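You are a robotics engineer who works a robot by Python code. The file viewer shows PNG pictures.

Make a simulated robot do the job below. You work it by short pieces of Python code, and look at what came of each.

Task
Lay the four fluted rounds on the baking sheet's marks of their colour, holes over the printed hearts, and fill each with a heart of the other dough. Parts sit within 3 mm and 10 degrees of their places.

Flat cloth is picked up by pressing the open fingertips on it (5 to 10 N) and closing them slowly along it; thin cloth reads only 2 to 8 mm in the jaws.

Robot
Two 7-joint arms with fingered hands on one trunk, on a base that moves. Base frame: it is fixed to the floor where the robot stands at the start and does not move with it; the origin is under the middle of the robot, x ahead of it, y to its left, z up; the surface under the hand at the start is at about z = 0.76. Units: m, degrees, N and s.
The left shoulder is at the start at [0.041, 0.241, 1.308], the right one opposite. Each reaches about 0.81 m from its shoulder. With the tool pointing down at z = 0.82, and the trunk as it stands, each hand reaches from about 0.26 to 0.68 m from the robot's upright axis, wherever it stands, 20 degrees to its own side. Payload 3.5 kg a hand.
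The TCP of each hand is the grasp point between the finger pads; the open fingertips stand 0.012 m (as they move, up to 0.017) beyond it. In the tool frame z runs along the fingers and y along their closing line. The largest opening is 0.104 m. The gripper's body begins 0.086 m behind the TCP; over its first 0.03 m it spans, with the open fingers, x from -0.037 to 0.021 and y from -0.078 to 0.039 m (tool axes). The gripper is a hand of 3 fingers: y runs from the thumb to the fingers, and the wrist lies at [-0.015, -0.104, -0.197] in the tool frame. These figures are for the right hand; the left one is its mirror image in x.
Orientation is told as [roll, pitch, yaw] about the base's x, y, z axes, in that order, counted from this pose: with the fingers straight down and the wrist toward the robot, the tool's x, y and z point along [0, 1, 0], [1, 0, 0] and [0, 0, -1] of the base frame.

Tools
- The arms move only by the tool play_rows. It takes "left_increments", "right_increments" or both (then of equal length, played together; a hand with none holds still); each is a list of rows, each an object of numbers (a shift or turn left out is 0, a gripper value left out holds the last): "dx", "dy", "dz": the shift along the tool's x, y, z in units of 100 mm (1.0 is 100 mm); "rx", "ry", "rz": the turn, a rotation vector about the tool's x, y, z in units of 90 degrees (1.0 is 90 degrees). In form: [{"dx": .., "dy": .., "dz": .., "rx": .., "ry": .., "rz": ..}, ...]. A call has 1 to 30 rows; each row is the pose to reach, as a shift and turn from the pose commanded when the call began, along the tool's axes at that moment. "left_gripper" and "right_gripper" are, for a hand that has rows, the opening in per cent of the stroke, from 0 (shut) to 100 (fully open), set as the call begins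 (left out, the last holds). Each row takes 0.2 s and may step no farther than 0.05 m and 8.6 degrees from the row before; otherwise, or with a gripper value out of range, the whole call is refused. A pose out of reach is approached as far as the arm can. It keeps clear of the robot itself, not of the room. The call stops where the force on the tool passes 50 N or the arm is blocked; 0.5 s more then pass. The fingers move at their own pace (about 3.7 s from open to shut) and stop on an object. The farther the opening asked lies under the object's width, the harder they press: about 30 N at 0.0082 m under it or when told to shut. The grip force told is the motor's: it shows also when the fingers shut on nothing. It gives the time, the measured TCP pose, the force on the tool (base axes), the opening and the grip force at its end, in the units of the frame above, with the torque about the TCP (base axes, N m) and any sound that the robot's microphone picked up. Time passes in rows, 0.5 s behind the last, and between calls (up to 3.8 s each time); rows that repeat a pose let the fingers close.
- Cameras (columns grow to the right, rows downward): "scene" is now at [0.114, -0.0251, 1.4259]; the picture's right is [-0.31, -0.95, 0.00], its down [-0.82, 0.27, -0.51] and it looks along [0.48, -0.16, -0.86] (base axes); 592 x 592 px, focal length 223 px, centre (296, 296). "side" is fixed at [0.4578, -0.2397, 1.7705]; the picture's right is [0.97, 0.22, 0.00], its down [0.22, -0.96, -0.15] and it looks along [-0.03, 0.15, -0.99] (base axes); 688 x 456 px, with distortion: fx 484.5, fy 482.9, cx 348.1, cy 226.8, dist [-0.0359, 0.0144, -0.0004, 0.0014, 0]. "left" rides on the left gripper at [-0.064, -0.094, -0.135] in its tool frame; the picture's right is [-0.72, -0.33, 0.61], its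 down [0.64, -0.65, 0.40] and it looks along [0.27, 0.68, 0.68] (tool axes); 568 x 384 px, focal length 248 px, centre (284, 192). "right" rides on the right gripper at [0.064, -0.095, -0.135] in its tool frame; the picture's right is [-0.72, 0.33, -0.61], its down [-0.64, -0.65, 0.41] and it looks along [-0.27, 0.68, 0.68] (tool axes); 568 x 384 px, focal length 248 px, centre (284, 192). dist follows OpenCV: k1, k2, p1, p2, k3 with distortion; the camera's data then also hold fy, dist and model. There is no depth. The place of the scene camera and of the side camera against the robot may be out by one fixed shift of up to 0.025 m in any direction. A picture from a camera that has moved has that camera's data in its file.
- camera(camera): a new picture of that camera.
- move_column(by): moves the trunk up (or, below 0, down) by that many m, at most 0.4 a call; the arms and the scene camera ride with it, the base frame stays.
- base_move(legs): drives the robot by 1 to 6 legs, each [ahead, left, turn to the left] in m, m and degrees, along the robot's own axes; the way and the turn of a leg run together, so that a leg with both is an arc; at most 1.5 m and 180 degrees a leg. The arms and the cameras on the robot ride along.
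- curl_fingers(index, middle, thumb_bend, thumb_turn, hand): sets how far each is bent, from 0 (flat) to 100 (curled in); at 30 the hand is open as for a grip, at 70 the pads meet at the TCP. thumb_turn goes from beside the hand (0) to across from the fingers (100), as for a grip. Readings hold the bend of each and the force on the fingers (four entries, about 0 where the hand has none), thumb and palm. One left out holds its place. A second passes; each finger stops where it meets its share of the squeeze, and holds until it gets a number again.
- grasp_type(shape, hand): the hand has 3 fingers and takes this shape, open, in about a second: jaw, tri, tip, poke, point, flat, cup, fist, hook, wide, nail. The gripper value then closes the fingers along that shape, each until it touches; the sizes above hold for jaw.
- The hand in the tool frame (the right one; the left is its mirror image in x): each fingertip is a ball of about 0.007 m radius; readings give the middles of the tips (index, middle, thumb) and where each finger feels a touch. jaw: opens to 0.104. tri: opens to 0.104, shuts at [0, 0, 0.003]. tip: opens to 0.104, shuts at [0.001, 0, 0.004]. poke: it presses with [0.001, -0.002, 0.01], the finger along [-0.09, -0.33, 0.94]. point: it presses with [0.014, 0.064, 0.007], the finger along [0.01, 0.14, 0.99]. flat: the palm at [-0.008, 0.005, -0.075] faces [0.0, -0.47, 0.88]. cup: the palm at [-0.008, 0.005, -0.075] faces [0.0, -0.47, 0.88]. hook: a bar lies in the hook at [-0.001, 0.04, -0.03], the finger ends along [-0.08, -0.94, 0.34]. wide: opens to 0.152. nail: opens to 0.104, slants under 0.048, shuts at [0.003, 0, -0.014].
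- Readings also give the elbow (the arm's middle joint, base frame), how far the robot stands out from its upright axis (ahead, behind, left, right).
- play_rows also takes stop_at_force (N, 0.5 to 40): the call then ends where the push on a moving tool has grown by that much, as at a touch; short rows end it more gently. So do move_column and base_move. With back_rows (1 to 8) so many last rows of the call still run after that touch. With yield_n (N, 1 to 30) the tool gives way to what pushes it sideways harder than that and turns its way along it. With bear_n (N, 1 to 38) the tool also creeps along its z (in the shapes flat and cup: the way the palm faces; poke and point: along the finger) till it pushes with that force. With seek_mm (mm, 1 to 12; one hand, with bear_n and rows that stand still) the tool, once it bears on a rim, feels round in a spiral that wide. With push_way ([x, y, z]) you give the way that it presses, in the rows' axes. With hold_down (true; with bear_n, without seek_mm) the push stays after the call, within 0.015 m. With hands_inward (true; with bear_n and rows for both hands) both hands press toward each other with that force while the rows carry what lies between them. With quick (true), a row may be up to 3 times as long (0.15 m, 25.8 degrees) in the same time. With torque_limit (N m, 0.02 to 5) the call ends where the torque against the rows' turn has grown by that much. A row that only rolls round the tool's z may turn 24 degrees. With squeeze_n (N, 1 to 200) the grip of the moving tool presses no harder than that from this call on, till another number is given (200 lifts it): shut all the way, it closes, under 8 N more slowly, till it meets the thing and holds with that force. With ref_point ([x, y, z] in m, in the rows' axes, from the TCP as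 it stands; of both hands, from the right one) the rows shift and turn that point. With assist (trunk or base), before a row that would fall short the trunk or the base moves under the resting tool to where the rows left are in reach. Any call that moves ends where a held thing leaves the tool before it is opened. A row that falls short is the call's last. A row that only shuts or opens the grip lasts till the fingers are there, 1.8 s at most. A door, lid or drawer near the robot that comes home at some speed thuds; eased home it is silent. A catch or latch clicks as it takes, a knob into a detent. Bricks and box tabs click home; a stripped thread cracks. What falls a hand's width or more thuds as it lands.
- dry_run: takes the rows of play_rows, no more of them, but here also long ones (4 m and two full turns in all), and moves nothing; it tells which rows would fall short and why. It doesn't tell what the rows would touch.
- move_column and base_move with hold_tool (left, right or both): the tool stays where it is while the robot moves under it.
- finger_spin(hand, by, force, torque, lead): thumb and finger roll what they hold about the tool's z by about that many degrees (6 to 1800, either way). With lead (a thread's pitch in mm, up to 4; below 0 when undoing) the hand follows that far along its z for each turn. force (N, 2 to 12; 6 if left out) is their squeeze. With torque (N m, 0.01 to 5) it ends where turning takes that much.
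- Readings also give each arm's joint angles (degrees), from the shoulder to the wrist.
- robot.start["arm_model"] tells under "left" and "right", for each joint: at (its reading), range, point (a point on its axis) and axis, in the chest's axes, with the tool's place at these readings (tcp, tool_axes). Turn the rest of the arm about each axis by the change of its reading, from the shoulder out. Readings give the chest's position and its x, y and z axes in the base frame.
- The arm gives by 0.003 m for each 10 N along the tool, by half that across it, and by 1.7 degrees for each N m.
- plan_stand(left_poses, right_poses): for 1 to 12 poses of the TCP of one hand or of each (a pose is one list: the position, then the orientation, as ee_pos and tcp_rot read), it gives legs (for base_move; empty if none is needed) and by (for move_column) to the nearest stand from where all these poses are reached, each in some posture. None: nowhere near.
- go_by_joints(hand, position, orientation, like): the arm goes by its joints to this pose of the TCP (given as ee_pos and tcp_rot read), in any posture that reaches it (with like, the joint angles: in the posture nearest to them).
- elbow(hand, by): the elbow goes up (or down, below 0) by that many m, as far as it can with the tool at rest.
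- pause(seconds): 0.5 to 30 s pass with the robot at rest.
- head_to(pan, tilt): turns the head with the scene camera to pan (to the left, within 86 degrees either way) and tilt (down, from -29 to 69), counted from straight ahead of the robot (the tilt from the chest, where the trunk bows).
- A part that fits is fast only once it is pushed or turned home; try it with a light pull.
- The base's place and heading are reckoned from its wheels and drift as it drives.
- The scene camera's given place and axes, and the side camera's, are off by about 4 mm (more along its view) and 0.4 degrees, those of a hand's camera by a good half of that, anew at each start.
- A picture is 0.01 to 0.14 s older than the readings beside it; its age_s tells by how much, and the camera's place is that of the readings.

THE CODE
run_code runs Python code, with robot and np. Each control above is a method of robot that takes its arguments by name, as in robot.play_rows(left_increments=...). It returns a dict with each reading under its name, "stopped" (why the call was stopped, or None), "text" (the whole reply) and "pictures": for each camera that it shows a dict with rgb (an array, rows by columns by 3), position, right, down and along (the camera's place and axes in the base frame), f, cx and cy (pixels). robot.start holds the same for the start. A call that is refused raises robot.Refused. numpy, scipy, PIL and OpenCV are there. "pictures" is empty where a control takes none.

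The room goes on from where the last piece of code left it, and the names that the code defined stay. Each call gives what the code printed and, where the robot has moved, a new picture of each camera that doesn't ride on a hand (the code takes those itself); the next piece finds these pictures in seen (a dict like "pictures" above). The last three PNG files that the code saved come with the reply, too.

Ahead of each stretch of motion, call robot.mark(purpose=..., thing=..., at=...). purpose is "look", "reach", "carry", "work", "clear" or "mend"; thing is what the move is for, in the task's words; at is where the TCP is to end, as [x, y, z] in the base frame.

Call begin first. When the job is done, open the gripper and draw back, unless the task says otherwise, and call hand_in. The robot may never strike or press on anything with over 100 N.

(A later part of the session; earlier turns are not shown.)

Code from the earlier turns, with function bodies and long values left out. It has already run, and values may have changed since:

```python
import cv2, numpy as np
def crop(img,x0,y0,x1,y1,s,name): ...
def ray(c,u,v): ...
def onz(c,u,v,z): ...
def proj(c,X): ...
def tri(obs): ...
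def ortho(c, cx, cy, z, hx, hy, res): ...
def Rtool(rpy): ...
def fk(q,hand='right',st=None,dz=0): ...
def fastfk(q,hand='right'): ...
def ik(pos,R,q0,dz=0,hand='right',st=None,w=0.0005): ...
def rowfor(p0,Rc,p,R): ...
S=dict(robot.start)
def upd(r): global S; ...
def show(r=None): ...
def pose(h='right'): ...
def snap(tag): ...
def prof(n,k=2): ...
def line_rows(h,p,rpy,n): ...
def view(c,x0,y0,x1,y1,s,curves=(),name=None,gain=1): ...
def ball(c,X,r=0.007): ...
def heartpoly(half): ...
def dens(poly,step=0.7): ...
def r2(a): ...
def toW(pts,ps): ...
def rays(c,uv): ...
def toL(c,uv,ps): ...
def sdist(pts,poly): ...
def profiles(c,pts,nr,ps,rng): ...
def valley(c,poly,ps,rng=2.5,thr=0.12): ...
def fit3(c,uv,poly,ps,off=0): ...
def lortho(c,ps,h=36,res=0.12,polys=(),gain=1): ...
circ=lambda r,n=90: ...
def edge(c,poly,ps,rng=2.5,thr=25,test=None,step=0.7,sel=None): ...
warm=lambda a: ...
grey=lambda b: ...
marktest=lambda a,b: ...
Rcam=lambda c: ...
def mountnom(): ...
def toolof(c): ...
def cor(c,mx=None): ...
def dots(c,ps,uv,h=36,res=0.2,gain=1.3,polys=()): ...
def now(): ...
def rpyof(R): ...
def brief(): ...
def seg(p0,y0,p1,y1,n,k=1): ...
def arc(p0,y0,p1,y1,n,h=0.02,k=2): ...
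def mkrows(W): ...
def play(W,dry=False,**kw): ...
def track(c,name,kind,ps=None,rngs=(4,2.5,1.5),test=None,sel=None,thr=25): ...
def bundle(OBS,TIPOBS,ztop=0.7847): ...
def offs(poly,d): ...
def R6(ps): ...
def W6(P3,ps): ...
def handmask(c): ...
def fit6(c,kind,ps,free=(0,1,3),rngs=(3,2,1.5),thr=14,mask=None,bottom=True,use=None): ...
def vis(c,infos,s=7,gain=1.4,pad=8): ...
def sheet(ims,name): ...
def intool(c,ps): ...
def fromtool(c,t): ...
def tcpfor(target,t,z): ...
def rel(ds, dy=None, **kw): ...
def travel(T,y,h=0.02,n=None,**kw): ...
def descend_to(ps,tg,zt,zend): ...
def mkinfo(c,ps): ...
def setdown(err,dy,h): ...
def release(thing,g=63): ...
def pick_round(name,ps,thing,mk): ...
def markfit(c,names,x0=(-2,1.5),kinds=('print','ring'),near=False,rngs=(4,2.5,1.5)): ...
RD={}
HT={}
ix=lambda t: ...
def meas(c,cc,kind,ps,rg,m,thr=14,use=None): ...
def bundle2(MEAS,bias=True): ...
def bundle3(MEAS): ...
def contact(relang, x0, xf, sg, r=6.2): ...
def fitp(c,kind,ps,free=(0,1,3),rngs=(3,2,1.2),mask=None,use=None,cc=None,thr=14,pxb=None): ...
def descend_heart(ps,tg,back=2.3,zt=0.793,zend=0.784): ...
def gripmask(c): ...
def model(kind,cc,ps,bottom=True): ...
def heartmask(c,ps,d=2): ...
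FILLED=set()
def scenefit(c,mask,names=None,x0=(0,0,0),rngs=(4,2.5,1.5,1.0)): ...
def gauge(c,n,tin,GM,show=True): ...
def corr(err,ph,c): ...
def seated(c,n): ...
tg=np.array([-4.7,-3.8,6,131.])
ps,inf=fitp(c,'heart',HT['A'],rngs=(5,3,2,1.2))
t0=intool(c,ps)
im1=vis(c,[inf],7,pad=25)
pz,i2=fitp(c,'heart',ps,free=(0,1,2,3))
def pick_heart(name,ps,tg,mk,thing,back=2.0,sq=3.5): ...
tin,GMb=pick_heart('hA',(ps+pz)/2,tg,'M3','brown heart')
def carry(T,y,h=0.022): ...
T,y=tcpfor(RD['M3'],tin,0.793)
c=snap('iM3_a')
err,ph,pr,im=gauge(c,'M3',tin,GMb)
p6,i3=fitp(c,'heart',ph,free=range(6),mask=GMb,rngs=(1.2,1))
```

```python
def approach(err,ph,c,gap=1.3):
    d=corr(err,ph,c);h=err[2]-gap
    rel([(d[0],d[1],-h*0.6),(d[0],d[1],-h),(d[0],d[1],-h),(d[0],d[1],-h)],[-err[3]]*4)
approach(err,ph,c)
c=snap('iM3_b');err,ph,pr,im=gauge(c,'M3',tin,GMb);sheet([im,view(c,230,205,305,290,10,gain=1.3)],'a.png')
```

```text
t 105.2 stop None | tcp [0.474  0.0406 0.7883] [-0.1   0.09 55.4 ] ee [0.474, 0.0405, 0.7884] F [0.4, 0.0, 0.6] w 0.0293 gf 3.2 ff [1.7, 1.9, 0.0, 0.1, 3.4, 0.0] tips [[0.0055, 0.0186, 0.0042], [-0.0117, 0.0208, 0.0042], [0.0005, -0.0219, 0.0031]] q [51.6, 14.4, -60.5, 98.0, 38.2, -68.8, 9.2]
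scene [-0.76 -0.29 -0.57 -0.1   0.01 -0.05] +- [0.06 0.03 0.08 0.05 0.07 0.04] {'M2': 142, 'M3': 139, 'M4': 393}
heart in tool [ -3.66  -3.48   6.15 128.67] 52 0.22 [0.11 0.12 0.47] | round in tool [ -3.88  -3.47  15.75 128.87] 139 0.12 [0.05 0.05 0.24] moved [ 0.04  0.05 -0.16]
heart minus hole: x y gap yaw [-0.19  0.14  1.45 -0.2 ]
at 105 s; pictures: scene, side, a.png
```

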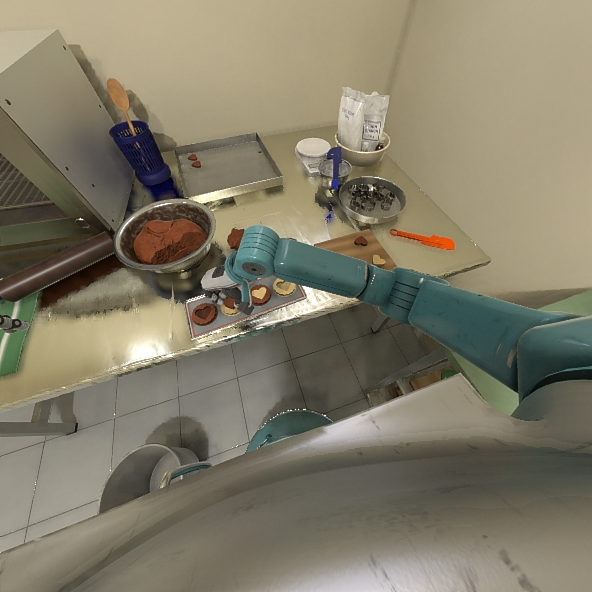

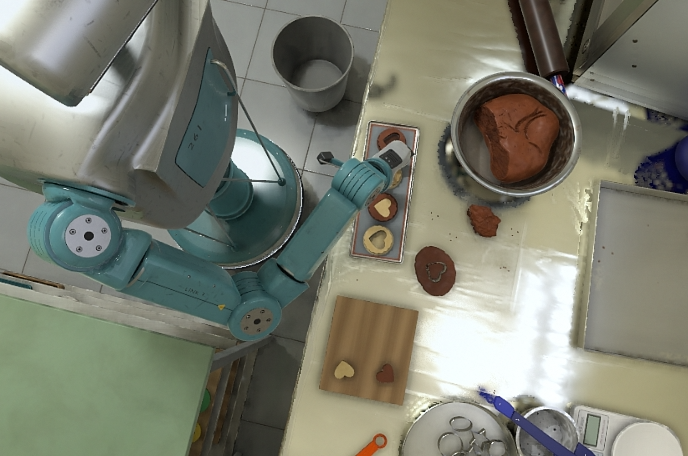

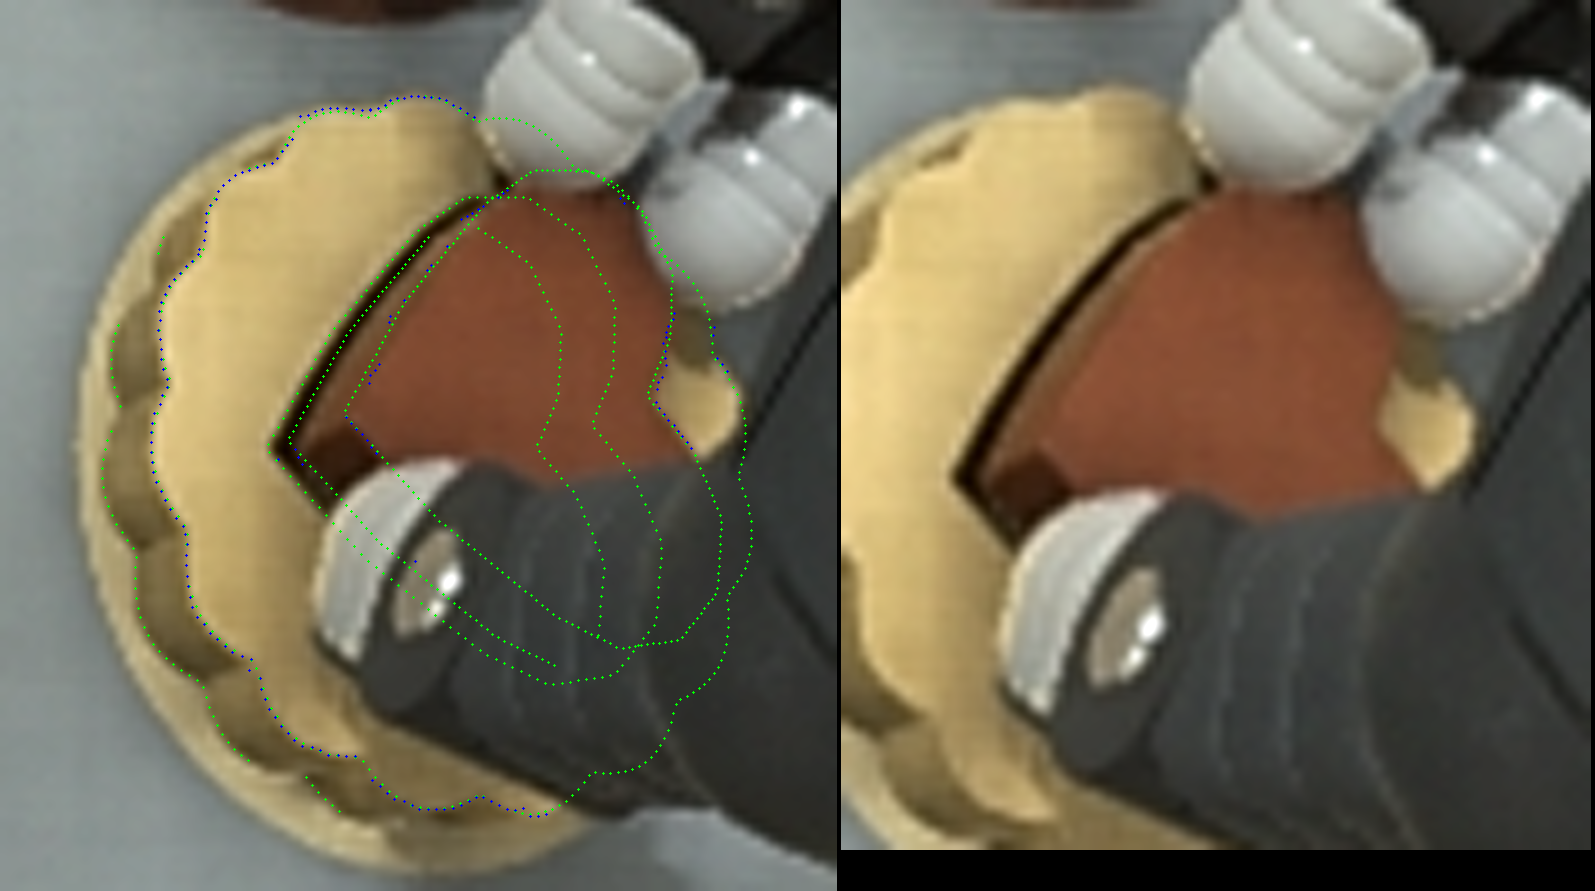

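```python
rel([(0,0,-z) for z in (0.8,1.6,2.3,3.0,3.0)],stop_at_force=1.5);print(S.get('right_touch'))
c=snap('iM3_c');err,ph,pr,im=gauge(c,'M3',tin,GMb);sheet([im,view(c,230,205,305,290,10,gain=1.3)],'a.png')
```

```text
t 106.4 stop None | tcp [0.4739 0.0397 0.7858] [ 0.01  0.11 55.31] ee [0.4742, 0.0409, 0.7853] F [-0.3, 1.0, 0.1] w 0.0293 gf 3.6 ff [1.9, 2.2, 0.1, 0.1, 3.4, 0.1] tips [[0.0055, 0.0186, 0.0042], [-0.0117, 0.0208, 0.0042], [0.0005, -0.0219, 0.0031]] q [51.3, 14.6, -60.5, 97.9, 38.1, -68.3, 9.0]
[[0.0037, 0.0156, 0.0063], [-0.0084, 0.0158, 0.006], [-0.0012, -0.0174, 0.0048]]
scene [-0.59 -0.65 -0.47  0.08  0.04 -0.06] +- [0.06 0.03 0.08 0.06 0.07 0.04] {'M2': 143, 'M3': 124, 'M4': 395}
heart in tool [ -3.39  -3.27   6.15 128.76] 86 0.18 [0.08 0.1  0.45] | round in tool [ -3.96  -3.04  13.21 128.93] 124 0.14 [0.05 0.06 0.27] moved [ 0.07 -0.22 -0.18]
heart minus hole: x y gap yaw [-0.59  0.14 -1.09 -0.18]
at 106 s; pictures: scene, side, a.png
```

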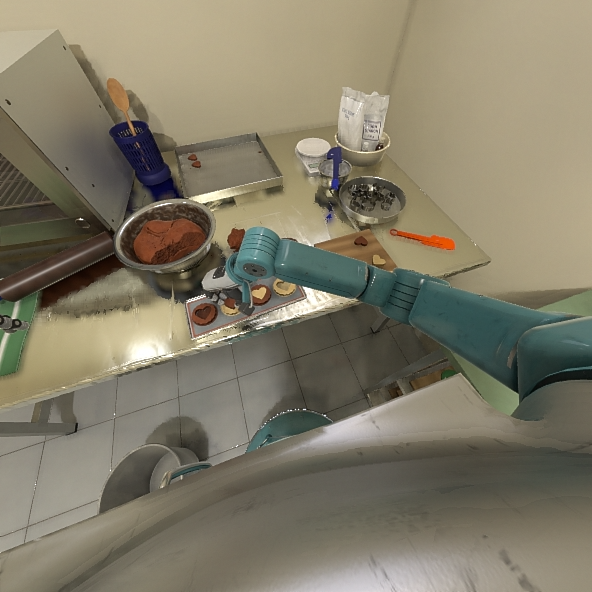

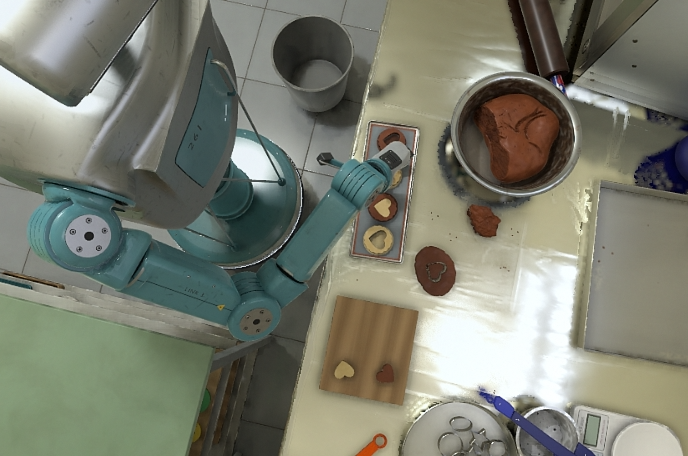

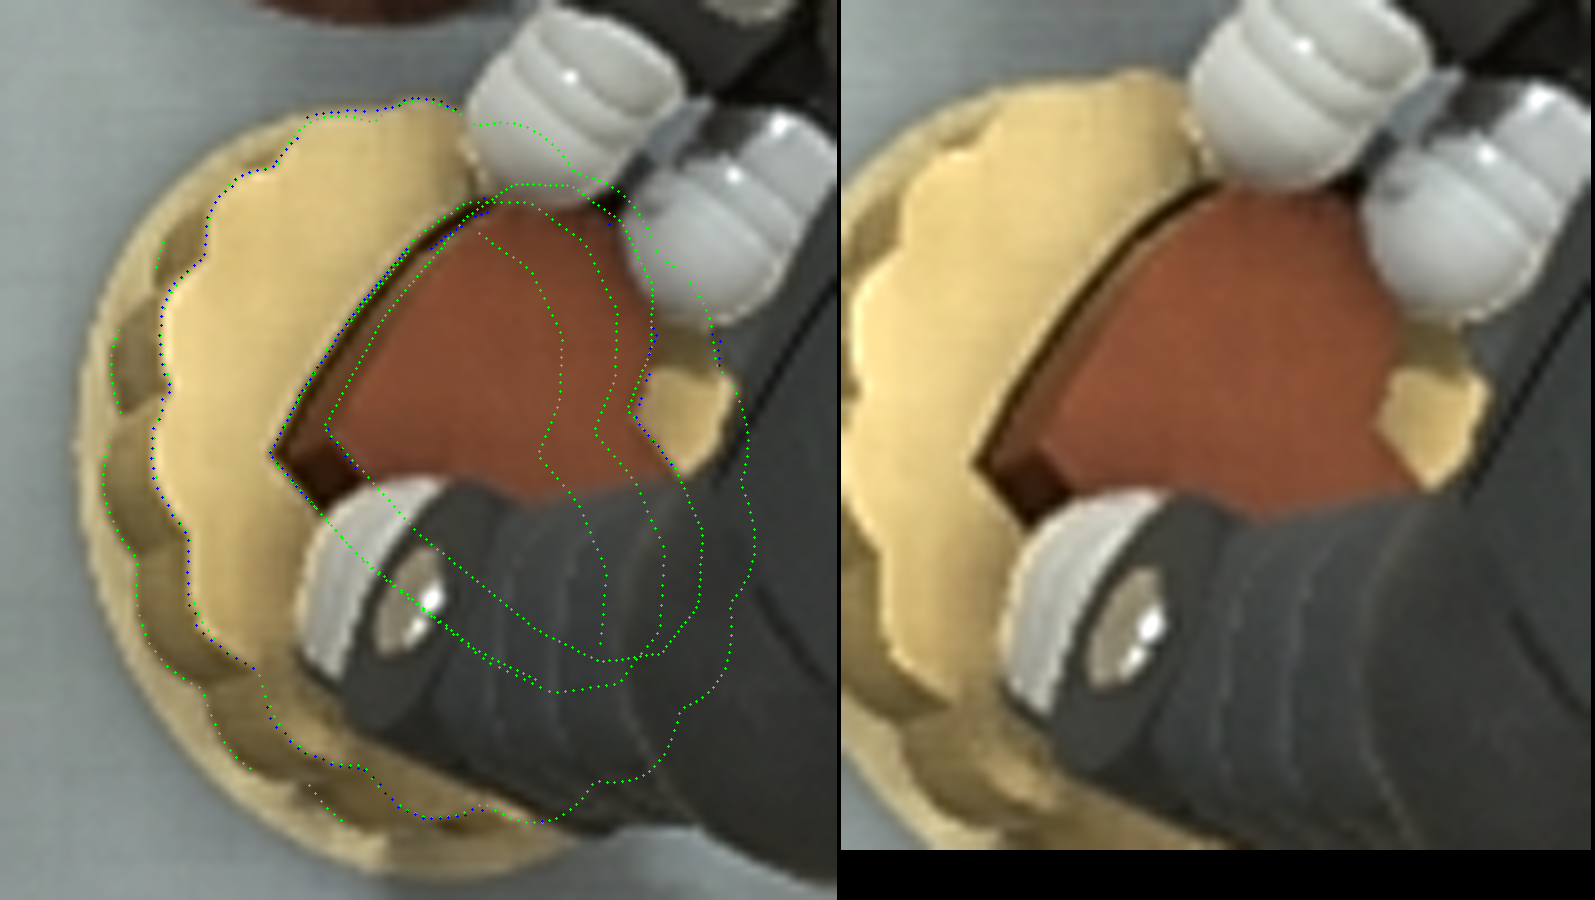

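```python
def letgo(thing):
    p,R=now();robot.mark(purpose='clear',thing=thing,at=[float(p[0]),float(p[1]),0.82])
    upd(robot.play_rows(right_increments=[{}],right_gripper=41));brief()
    c0=snap('open');rel([(0,0,z) for z in (6,18,34)]);return c0
c0=letgo('brown heart');FILLED.add('M3')
c=snap('iM3_left');sheet([view(c0,230,205,305,290,8,gain=1.3),seated(c,'M3')],'a.png')
```

```text
t 107.8 stop None | tcp [0.4739 0.0394 0.7855] [ 0.02  0.16 55.28] ee [0.4742, 0.0406, 0.7851] F [0.0, -0.5, -0.6] w 0.0427 gf 0.1 ff [0.0, 0.1, 0.0, 0.0, 0.0, 0.0] tips [[0.0061, 0.0269, 0.0045], [-0.0111, 0.0303, 0.0043], [-0.0004, -0.0296, 0.0031]] q [51.3, 14.6, -60.5, 97.9, 38.1, -68.4, 9.0]
t 108.9 stop None | tcp [0.4729 0.0424 0.8201] [ 0.09  0.1  55.43] ee [0.473, 0.04, 0.8182] F [-1.4, 0.0, 0.6] w 0.0425 gf 0.2 ff [0.0, 0.0, 0.0, 0.1, 0.0, 0.1] tips [[0.0061, 0.0269, 0.0045], [-0.0111, 0.0278, 0.0035], [-0.0004, -0.0296, 0.0031]] q [54.7, 14.9, -59.9, 101.3, 40.5, -72.7, 11.5]
scene [-1.25  2.11  1.01  0.13  0.06  0.08] +- [0.06 0.04 0.1  0.07 0.08 0.04] {'M2': 150, 'M3': 200, 'M4': 381}
round moved [ 0.17 -0.44  0.2 ] heart minus hole if flush [ 0.77  0.16 -0.09] 80 0.1
at 109 s; pictures: scene, side, a.png
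```

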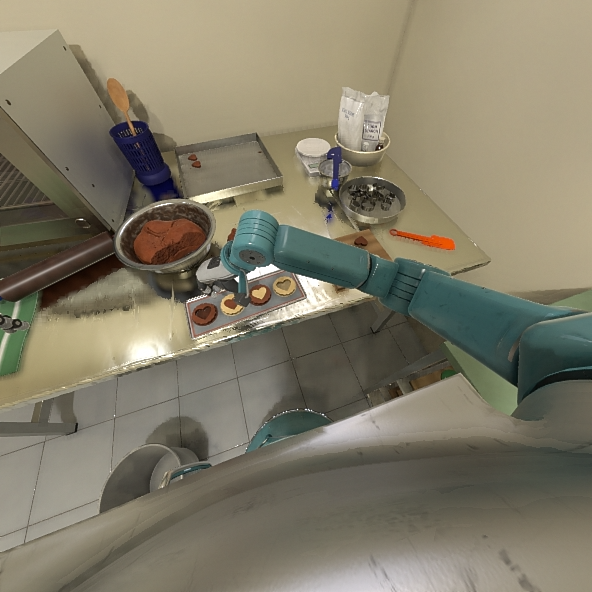

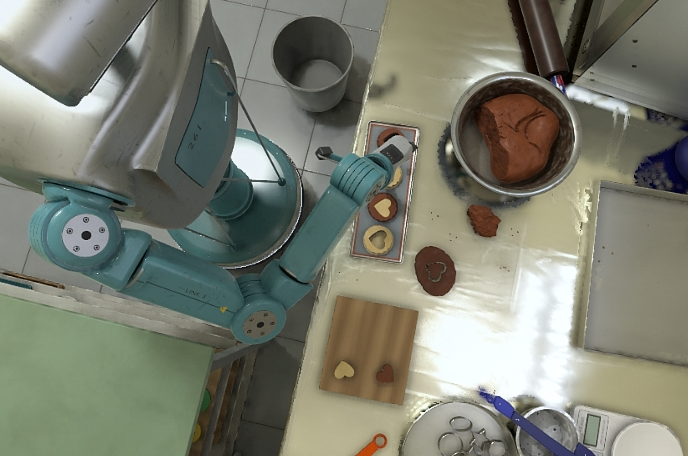

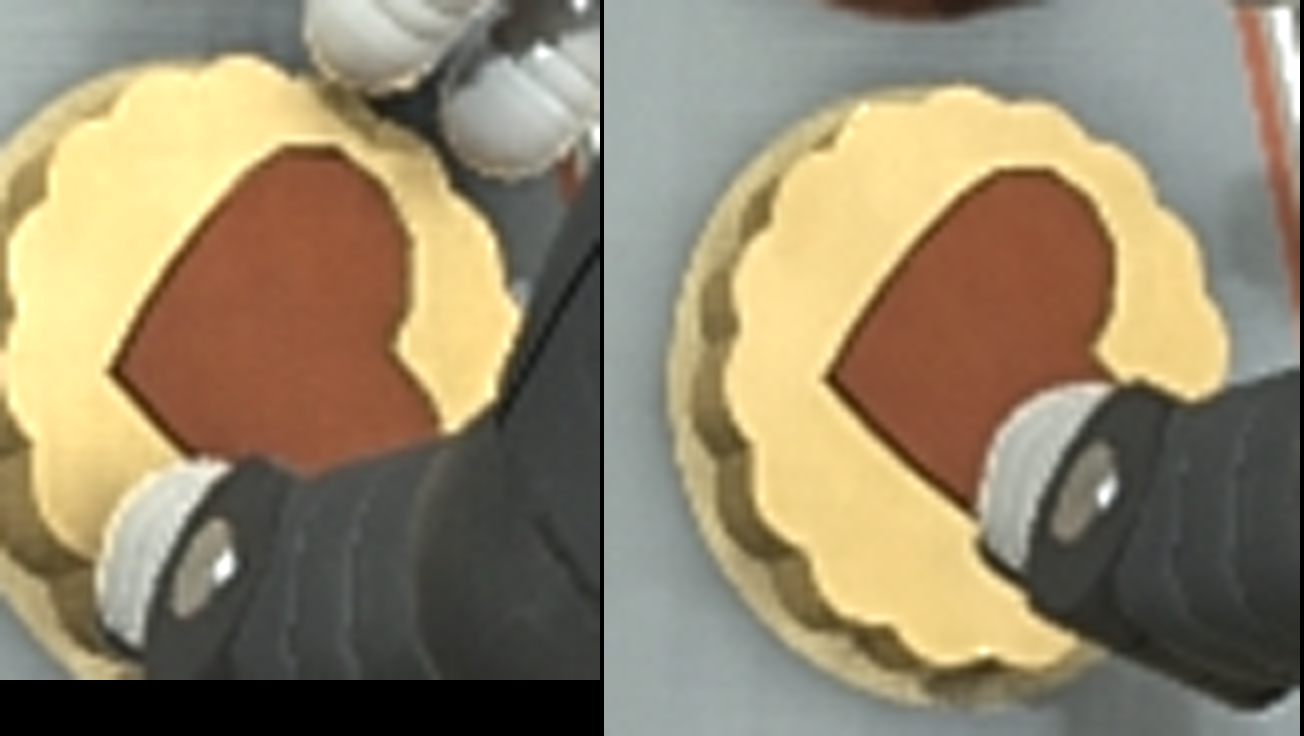

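```python
RD['M3']+=[0.00017,-0.00044,0,0.1,0,0]
tg=np.array([-4.6,-3.8,6,130.5]);HT['C']=np.array([0.4783,-0.380,0.7846,112.])
T,y=tcpfor(HT['C'],tg,0.805)
robot.mark(purpose='reach',thing='near pale heart',at=[float(T[0]),float(T[1]),0.791])
travel(T,y,h=0.015)
c=snap('hC_low');ps,inf=fitp(c,'heart',HT['C'],rngs=(5,3,2,1.2));t0=intool(c,ps);print(np.round(ps,4),np.round(t0,2),inf['mad'],inf['n']);im1=vis(c,[inf],7,pad=25)
pz,i2=fitp(c,'heart',ps,free=(0,1,2,3));print(np.round(pz,4),np.round(intool(c,pz),2),i2['mad'],i2['sg'])
sheet([im1],'b.png')
assert inf['mad']<0.3 and inf['n']>90 and np.abs(t0[:2]-tg[:2]).max()<4 and abs(pz[2]-0.7846)<0.004
tin,GMb=pick_heart('hC',(ps+2*pz)/3,tg,'M4','pale heart')
```

```text
t 111.9 stop None | tcp [ 0.4848 -0.3788  0.8053] [  0.3    0.11 -18.48] ee [0.4839, -0.3773, 0.8041] F [0.2, -0.4, 0.5] w 0.0425 gf 0.0 ff [0.0, 0.1, 0.0, 0.1, 0.0, 0.1] tips [[0.0061, 0.0269, 0.0045], [-0.0111, 0.0278, 0.0035], [-0.0004, -0.0296, 0.0031]] q [21.9, 62.5, -25.4, 117.2, 30.0, -71.0, 58.8]
[  0.4785  -0.3804   0.7846 112.4415   0.       0.    ] [ -3.62  -5.47  20.68 130.92   0.     0.  ] 0.07 133
[  0.4784  -0.3803   0.7849 112.485    0.       0.    ] [ -3.54  -5.63  20.42 130.96   0.     0.  ] 0.09 [0.24 0.25 0.47 0.26]
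t 114.5 stop None | tcp [ 0.4836 -0.3765  0.7899] [ -0.28  -0.33 -17.92] ee [0.4825, -0.3766, 0.7902] F [-0.5, -0.8, 0.2] w 0.0428 gf 0.1 ff [0.0, 0.1, 0.0, 0.1, 0.1, 0.0] tips [[0.0061, 0.0269, 0.0045], [-0.0111, 0.0278, 0.0035], [-0.0004, -0.0296, 0.0031]] q [20.7, 61.4, -26.4, 116.3, 27.3, -69.5, 59.0]
[ -4.09  -4.71   5.09 130.34   0.     0.  ] 0.12 151
zfree [ -4.1   -4.71   5.1  130.34   0.     0.  ] 0.12 [0.2  0.22 0.37 0.27]
t 116.1 stop None | tcp [ 0.4837 -0.3765  0.7904] [ -0.3   -0.37 -17.94] ee [0.4829, -0.377, 0.79] F [0.3, 0.0, 0.7] w 0.0275 gf 3.3 ff [1.3, 1.5, 0.1, 0.1, 2.7, 0.1] tips [[0.0053, 0.019, 0.0042], [-0.0107, 0.02, 0.0037], [-0.0001, -0.0239, 0.0032]] q [20.8, 61.4, -26.4, 116.4, 27.3, -69.6, 59.0]
[[0.0014, 0.0148, 0.0063], [-0.0079, 0.0163, 0.0058], [-0.0013, -0.0185, 0.0051]]
grip [ -3.99  -5.03   5.95 128.53   0.     0.  ] 0.16 126
t 117.4 stop None | tcp [ 0.4833 -0.3777  0.8113] [ -0.31  -0.33 -18.  ] ee [0.4831, -0.3763, 0.8093] F [-0.8, 0.2, -0.7] w 0.0286 gf 2.7 ff [1.0, 1.3, 0.1, 0.1, 2.0, 0.0] tips [[0.0053, 0.019, 0.0042], [-0.0107, 0.02, 0.0037], [-0.0001, -0.0239, 0.0032]] q [21.9, 62.8, -25.1, 118.5, 29.8, -72.0, 58.7]
[[0.0023, 0.0153, 0.0057], [-0.0078, 0.0153, 0.0064], [-0.001, -0.0182, 0.0062]]
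lift [ -4.1   -5.33   5.95 129.76   0.     0.  ] 0.2 102
at 117 s; pictures: scene, side, b.png, a.png
```

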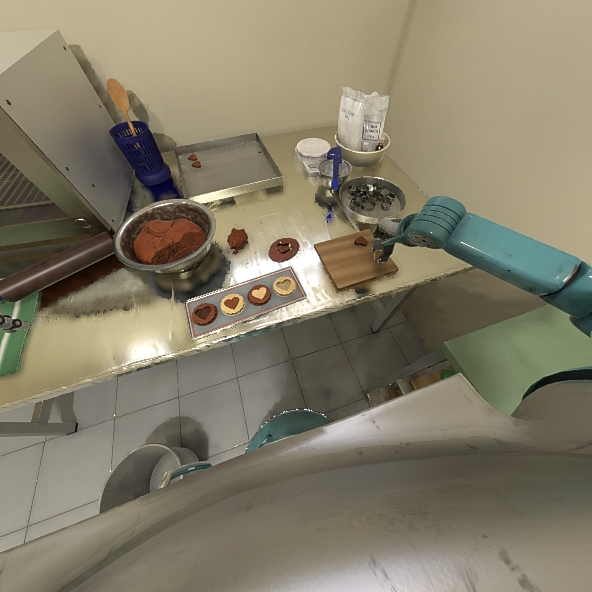

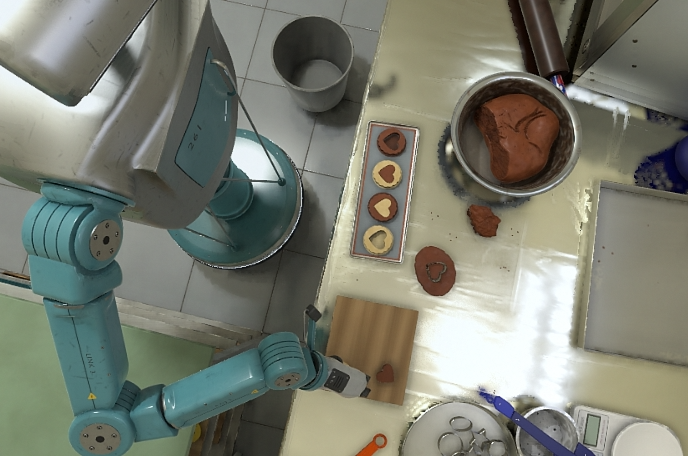

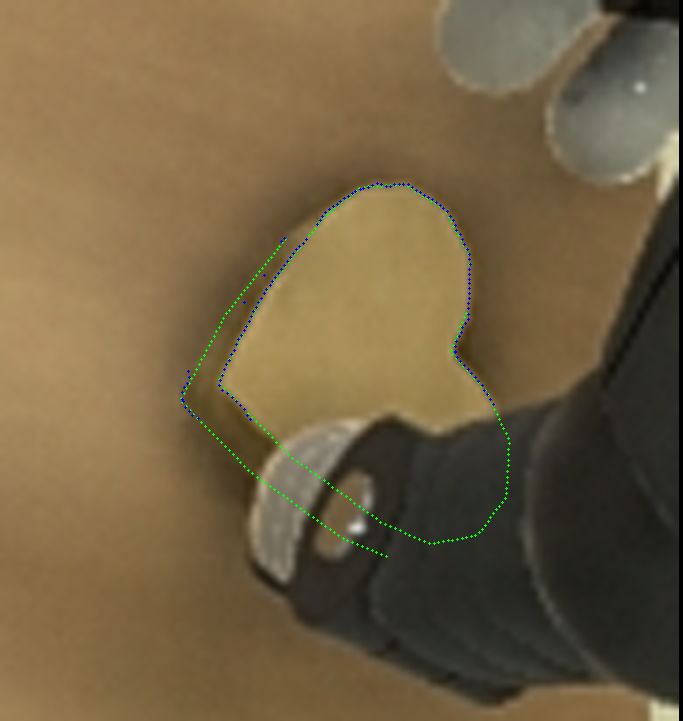

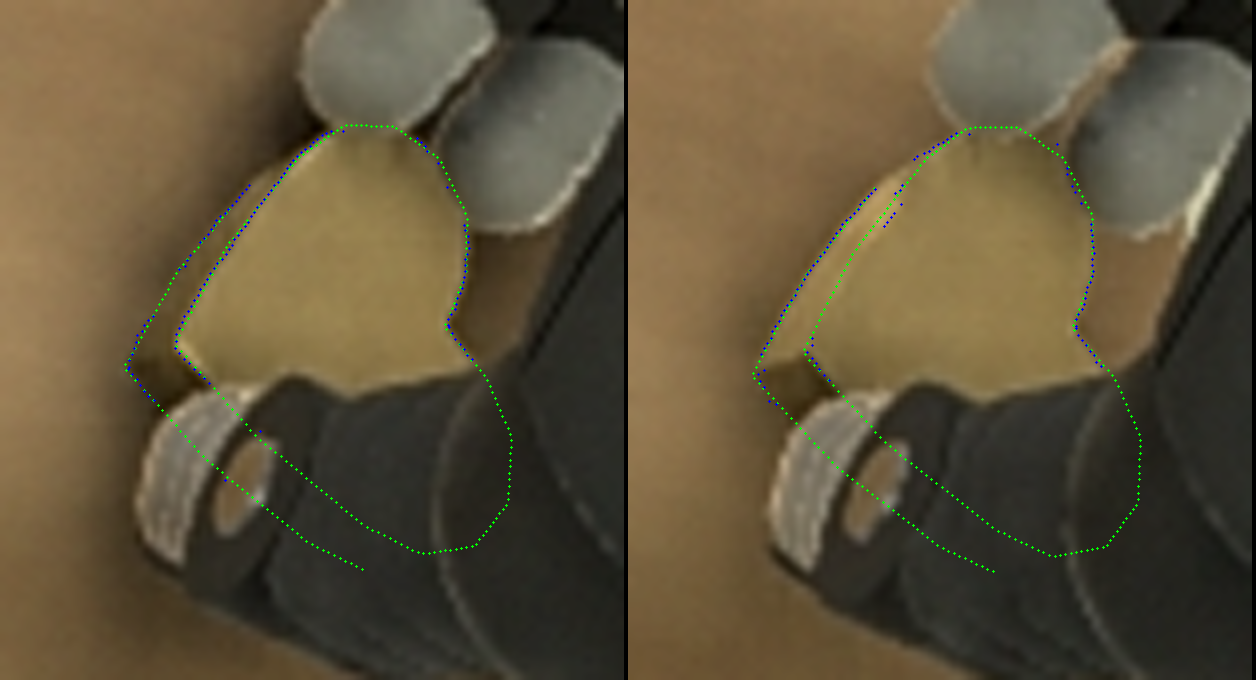

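```python
tin=np.array([-4.05,-5.2,5.85,129.2,0,0])
T,y=tcpfor(RD['M4']+[-0.001,0,0,0,0,0],tin,0.793)
carry(T,y,h=0.028)
c=snap('iM4_a');err,ph,pr,im=gauge(c,'M4',tin,GMb);sheet([im,view(c,230,205,305,290,10,gain=1.3)],'a.png')
p6,i3=fitp(c,'heart',ph,free=range(6),mask=GMb,rngs=(1.2,1));print(np.round(intool(c,p6),2),i3['mad'],i3['sg'])
```

```text
t 120.8 stop None | tcp [0.4681 0.1153 0.7937] [ 0.21 -0.15 55.48] ee [0.4691, 0.1144, 0.7924] F [-0.7, -0.6, -0.5] w 0.0287 gf 3.7 ff [1.3, 1.4, 0.0, 0.0, 2.6, 0.1] tips [[0.0053, 0.019, 0.0042], [-0.0107, 0.0204, 0.0033], [-0.0011, -0.0242, 0.0029]] q [54.7, 2.7, -64.6, 88.4, 33.8, -68.3, 13.7]
scene [-1.23  0.55  0.71 -0.07  0.09  0.  ] +- [0.11 0.03 0.18 0.09 0.09 0.07] {'M3': 144, 'M4': 143}
heart in tool [ -4.36  -5.15   5.85 129.07] 128 0.15 [0.07 0.08 0.31] | round in tool [ -5.17  -5.07  19.88 129.36] 141 0.15 [0.05 0.06 0.26] moved [-0.03  0.09  0.06]
heart minus hole: x y gap yaw [-0.69  0.33  5.88 -0.28]
[ -3.89  -5.93   4.65 129.18  -0.15  -0.14] 0.07 [0.52 0.24 0.77 0.29 0.7  0.54]
at 121 s; pictures: scene, side, a.png
```

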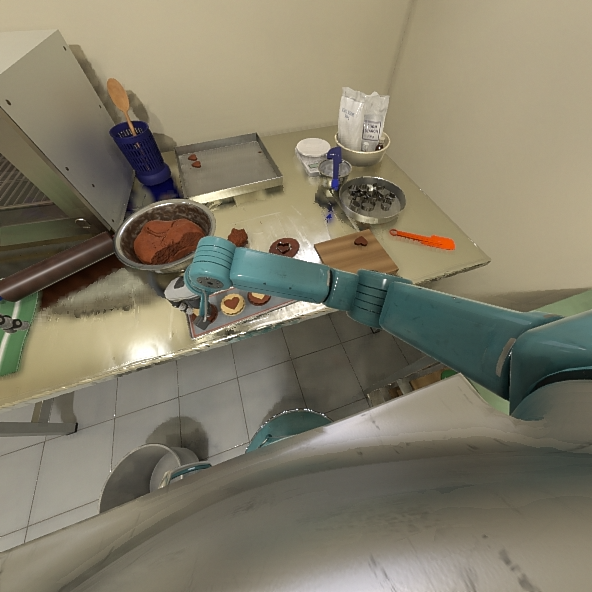

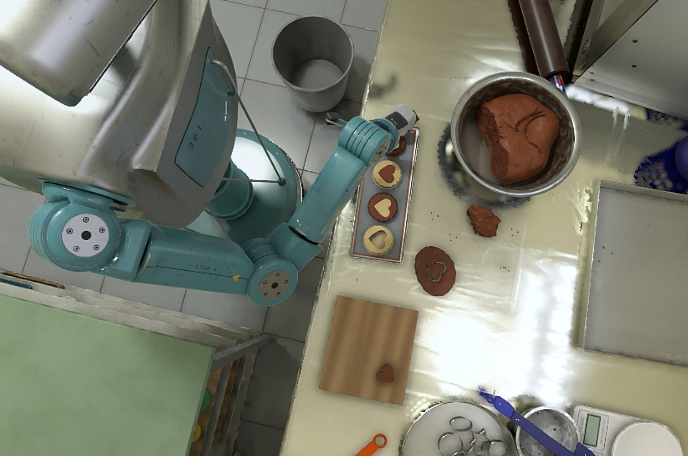

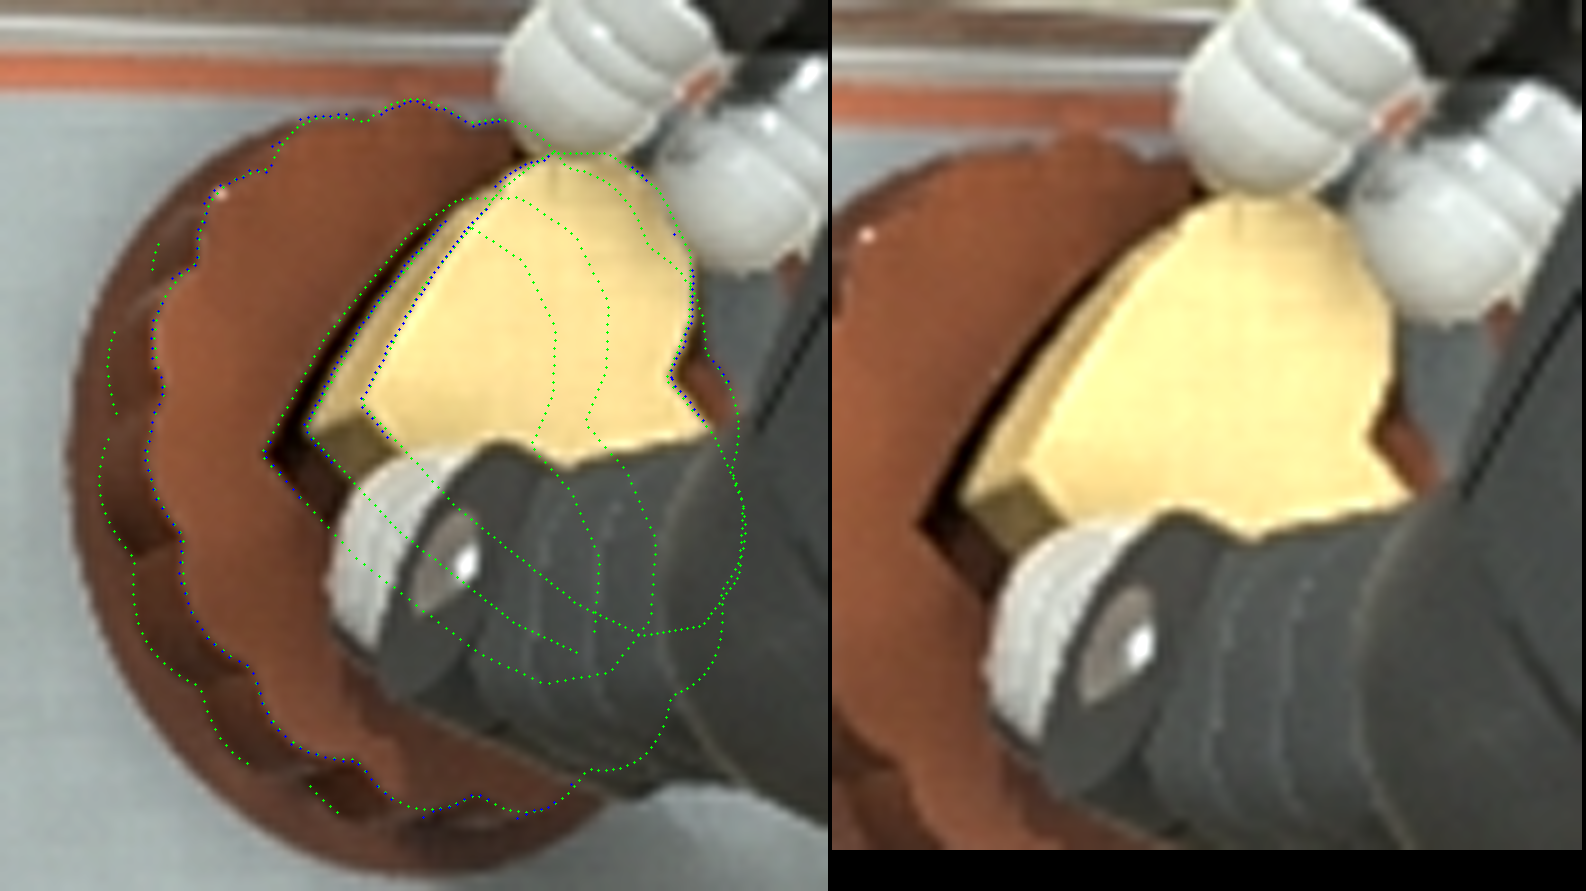

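```python
tin=intool(c,ph)
approach(err,ph,c)
c=snap('iM4_b');err,ph,pr,im=gauge(c,'M4',tin,GMb);sheet([im,view(c,230,205,305,290,10,gain=1.3)],'b.png')
assert np.linalg.norm(err[:2])<0.9 and abs(err[3])<1.5 and 0.3<err[2]<2.5
d=corr(err,ph,c);h=intool(c,pr)[2]-12.6;print(d,h)
rel([(d[0],d[1],-h*s) for s in (0.1,0.4,0.7,1,1)],[-err[3]]*5,stop_at_force=1.5);print(S.get('right_touch'))
c=snap('iM4_c');err,ph,pr,im=gauge(c,'M4',tin,GMb);sheet([im,view(c,230,205,305,290,10,gain=1.3)],'a.png')
```

```text
t 121.7 stop None | tcp [0.4696 0.1138 0.7889] [ 0.22 -0.03 55.41] ee [0.4693, 0.114, 0.7884] F [0.0, -0.1, -0.2] w 0.0287 gf 3.0 ff [1.2, 1.5, 0.1, 0.0, 2.6, 0.0] tips [[0.0053, 0.019, 0.0042], [-0.0107, 0.0204, 0.0033], [-0.0011, -0.0242, 0.0029]] q [54.4, 2.8, -64.7, 87.9, 33.7, -67.6, 13.4]
scene [-0.62 -0.01  0.48 -0.05  0.11 -0.07] +- [0.1  0.03 0.17 0.09 0.09 0.07] {'M3': 144, 'M4': 130}
heart in tool [ -4.36  -5.1    5.85 129.17] 125 0.13 [0.06 0.08 0.3 ] | round in tool [ -3.88  -4.84  15.31 129.22] 128 0.16 [0.05 0.07 0.27] moved [-0.02  0.08 -0.07]
heart minus hole: x y gap yaw [ 0.28 -0.51  1.3  -0.05]
[-0.2846738   0.50781727] 2.70535549309834
t 122.9 stop None | tcp [0.4701 0.1144 0.7857] [ 0.21 -0.05 55.86] ee [0.4707, 0.1145, 0.7852] F [0.3, 0.3, -0.2] w 0.0287 gf 3.7 ff [1.3, 1.5, 0.1, 0.0, 2.5, 0.0] tips [[0.0053, 0.019, 0.0042], [-0.0107, 0.0204, 0.0033], [-0.0011, -0.0242, 0.0029]] q [54.4, 2.7, -64.8, 87.3, 34.1, -67.1, 12.6]
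[[0.0013, 0.0149, 0.0048], [-0.0078, 0.0151, 0.0051], [-0.0011, -0.0181, 0.0064]]
scene [ 0.03 -0.14 -0.64  0.02  0.09 -0.48] +- [0.11 0.03 0.17 0.1  0.09 0.07] {'M3': 141, 'M4': 129}
heart in tool [ -4.46  -5.05   5.85 129.2 ] 121 0.15 [0.08 0.1  0.33] | round in tool [ -4.41  -5.28  13.19 129.04] 129 0.13 [0.05 0.07 0.26] moved [0.06 0.11 0.61]
heart minus hole: x y gap yaw [ 0.19  0.14 -0.81  0.16]
at 123 s; pictures: scene, side, b.png, a.png
```

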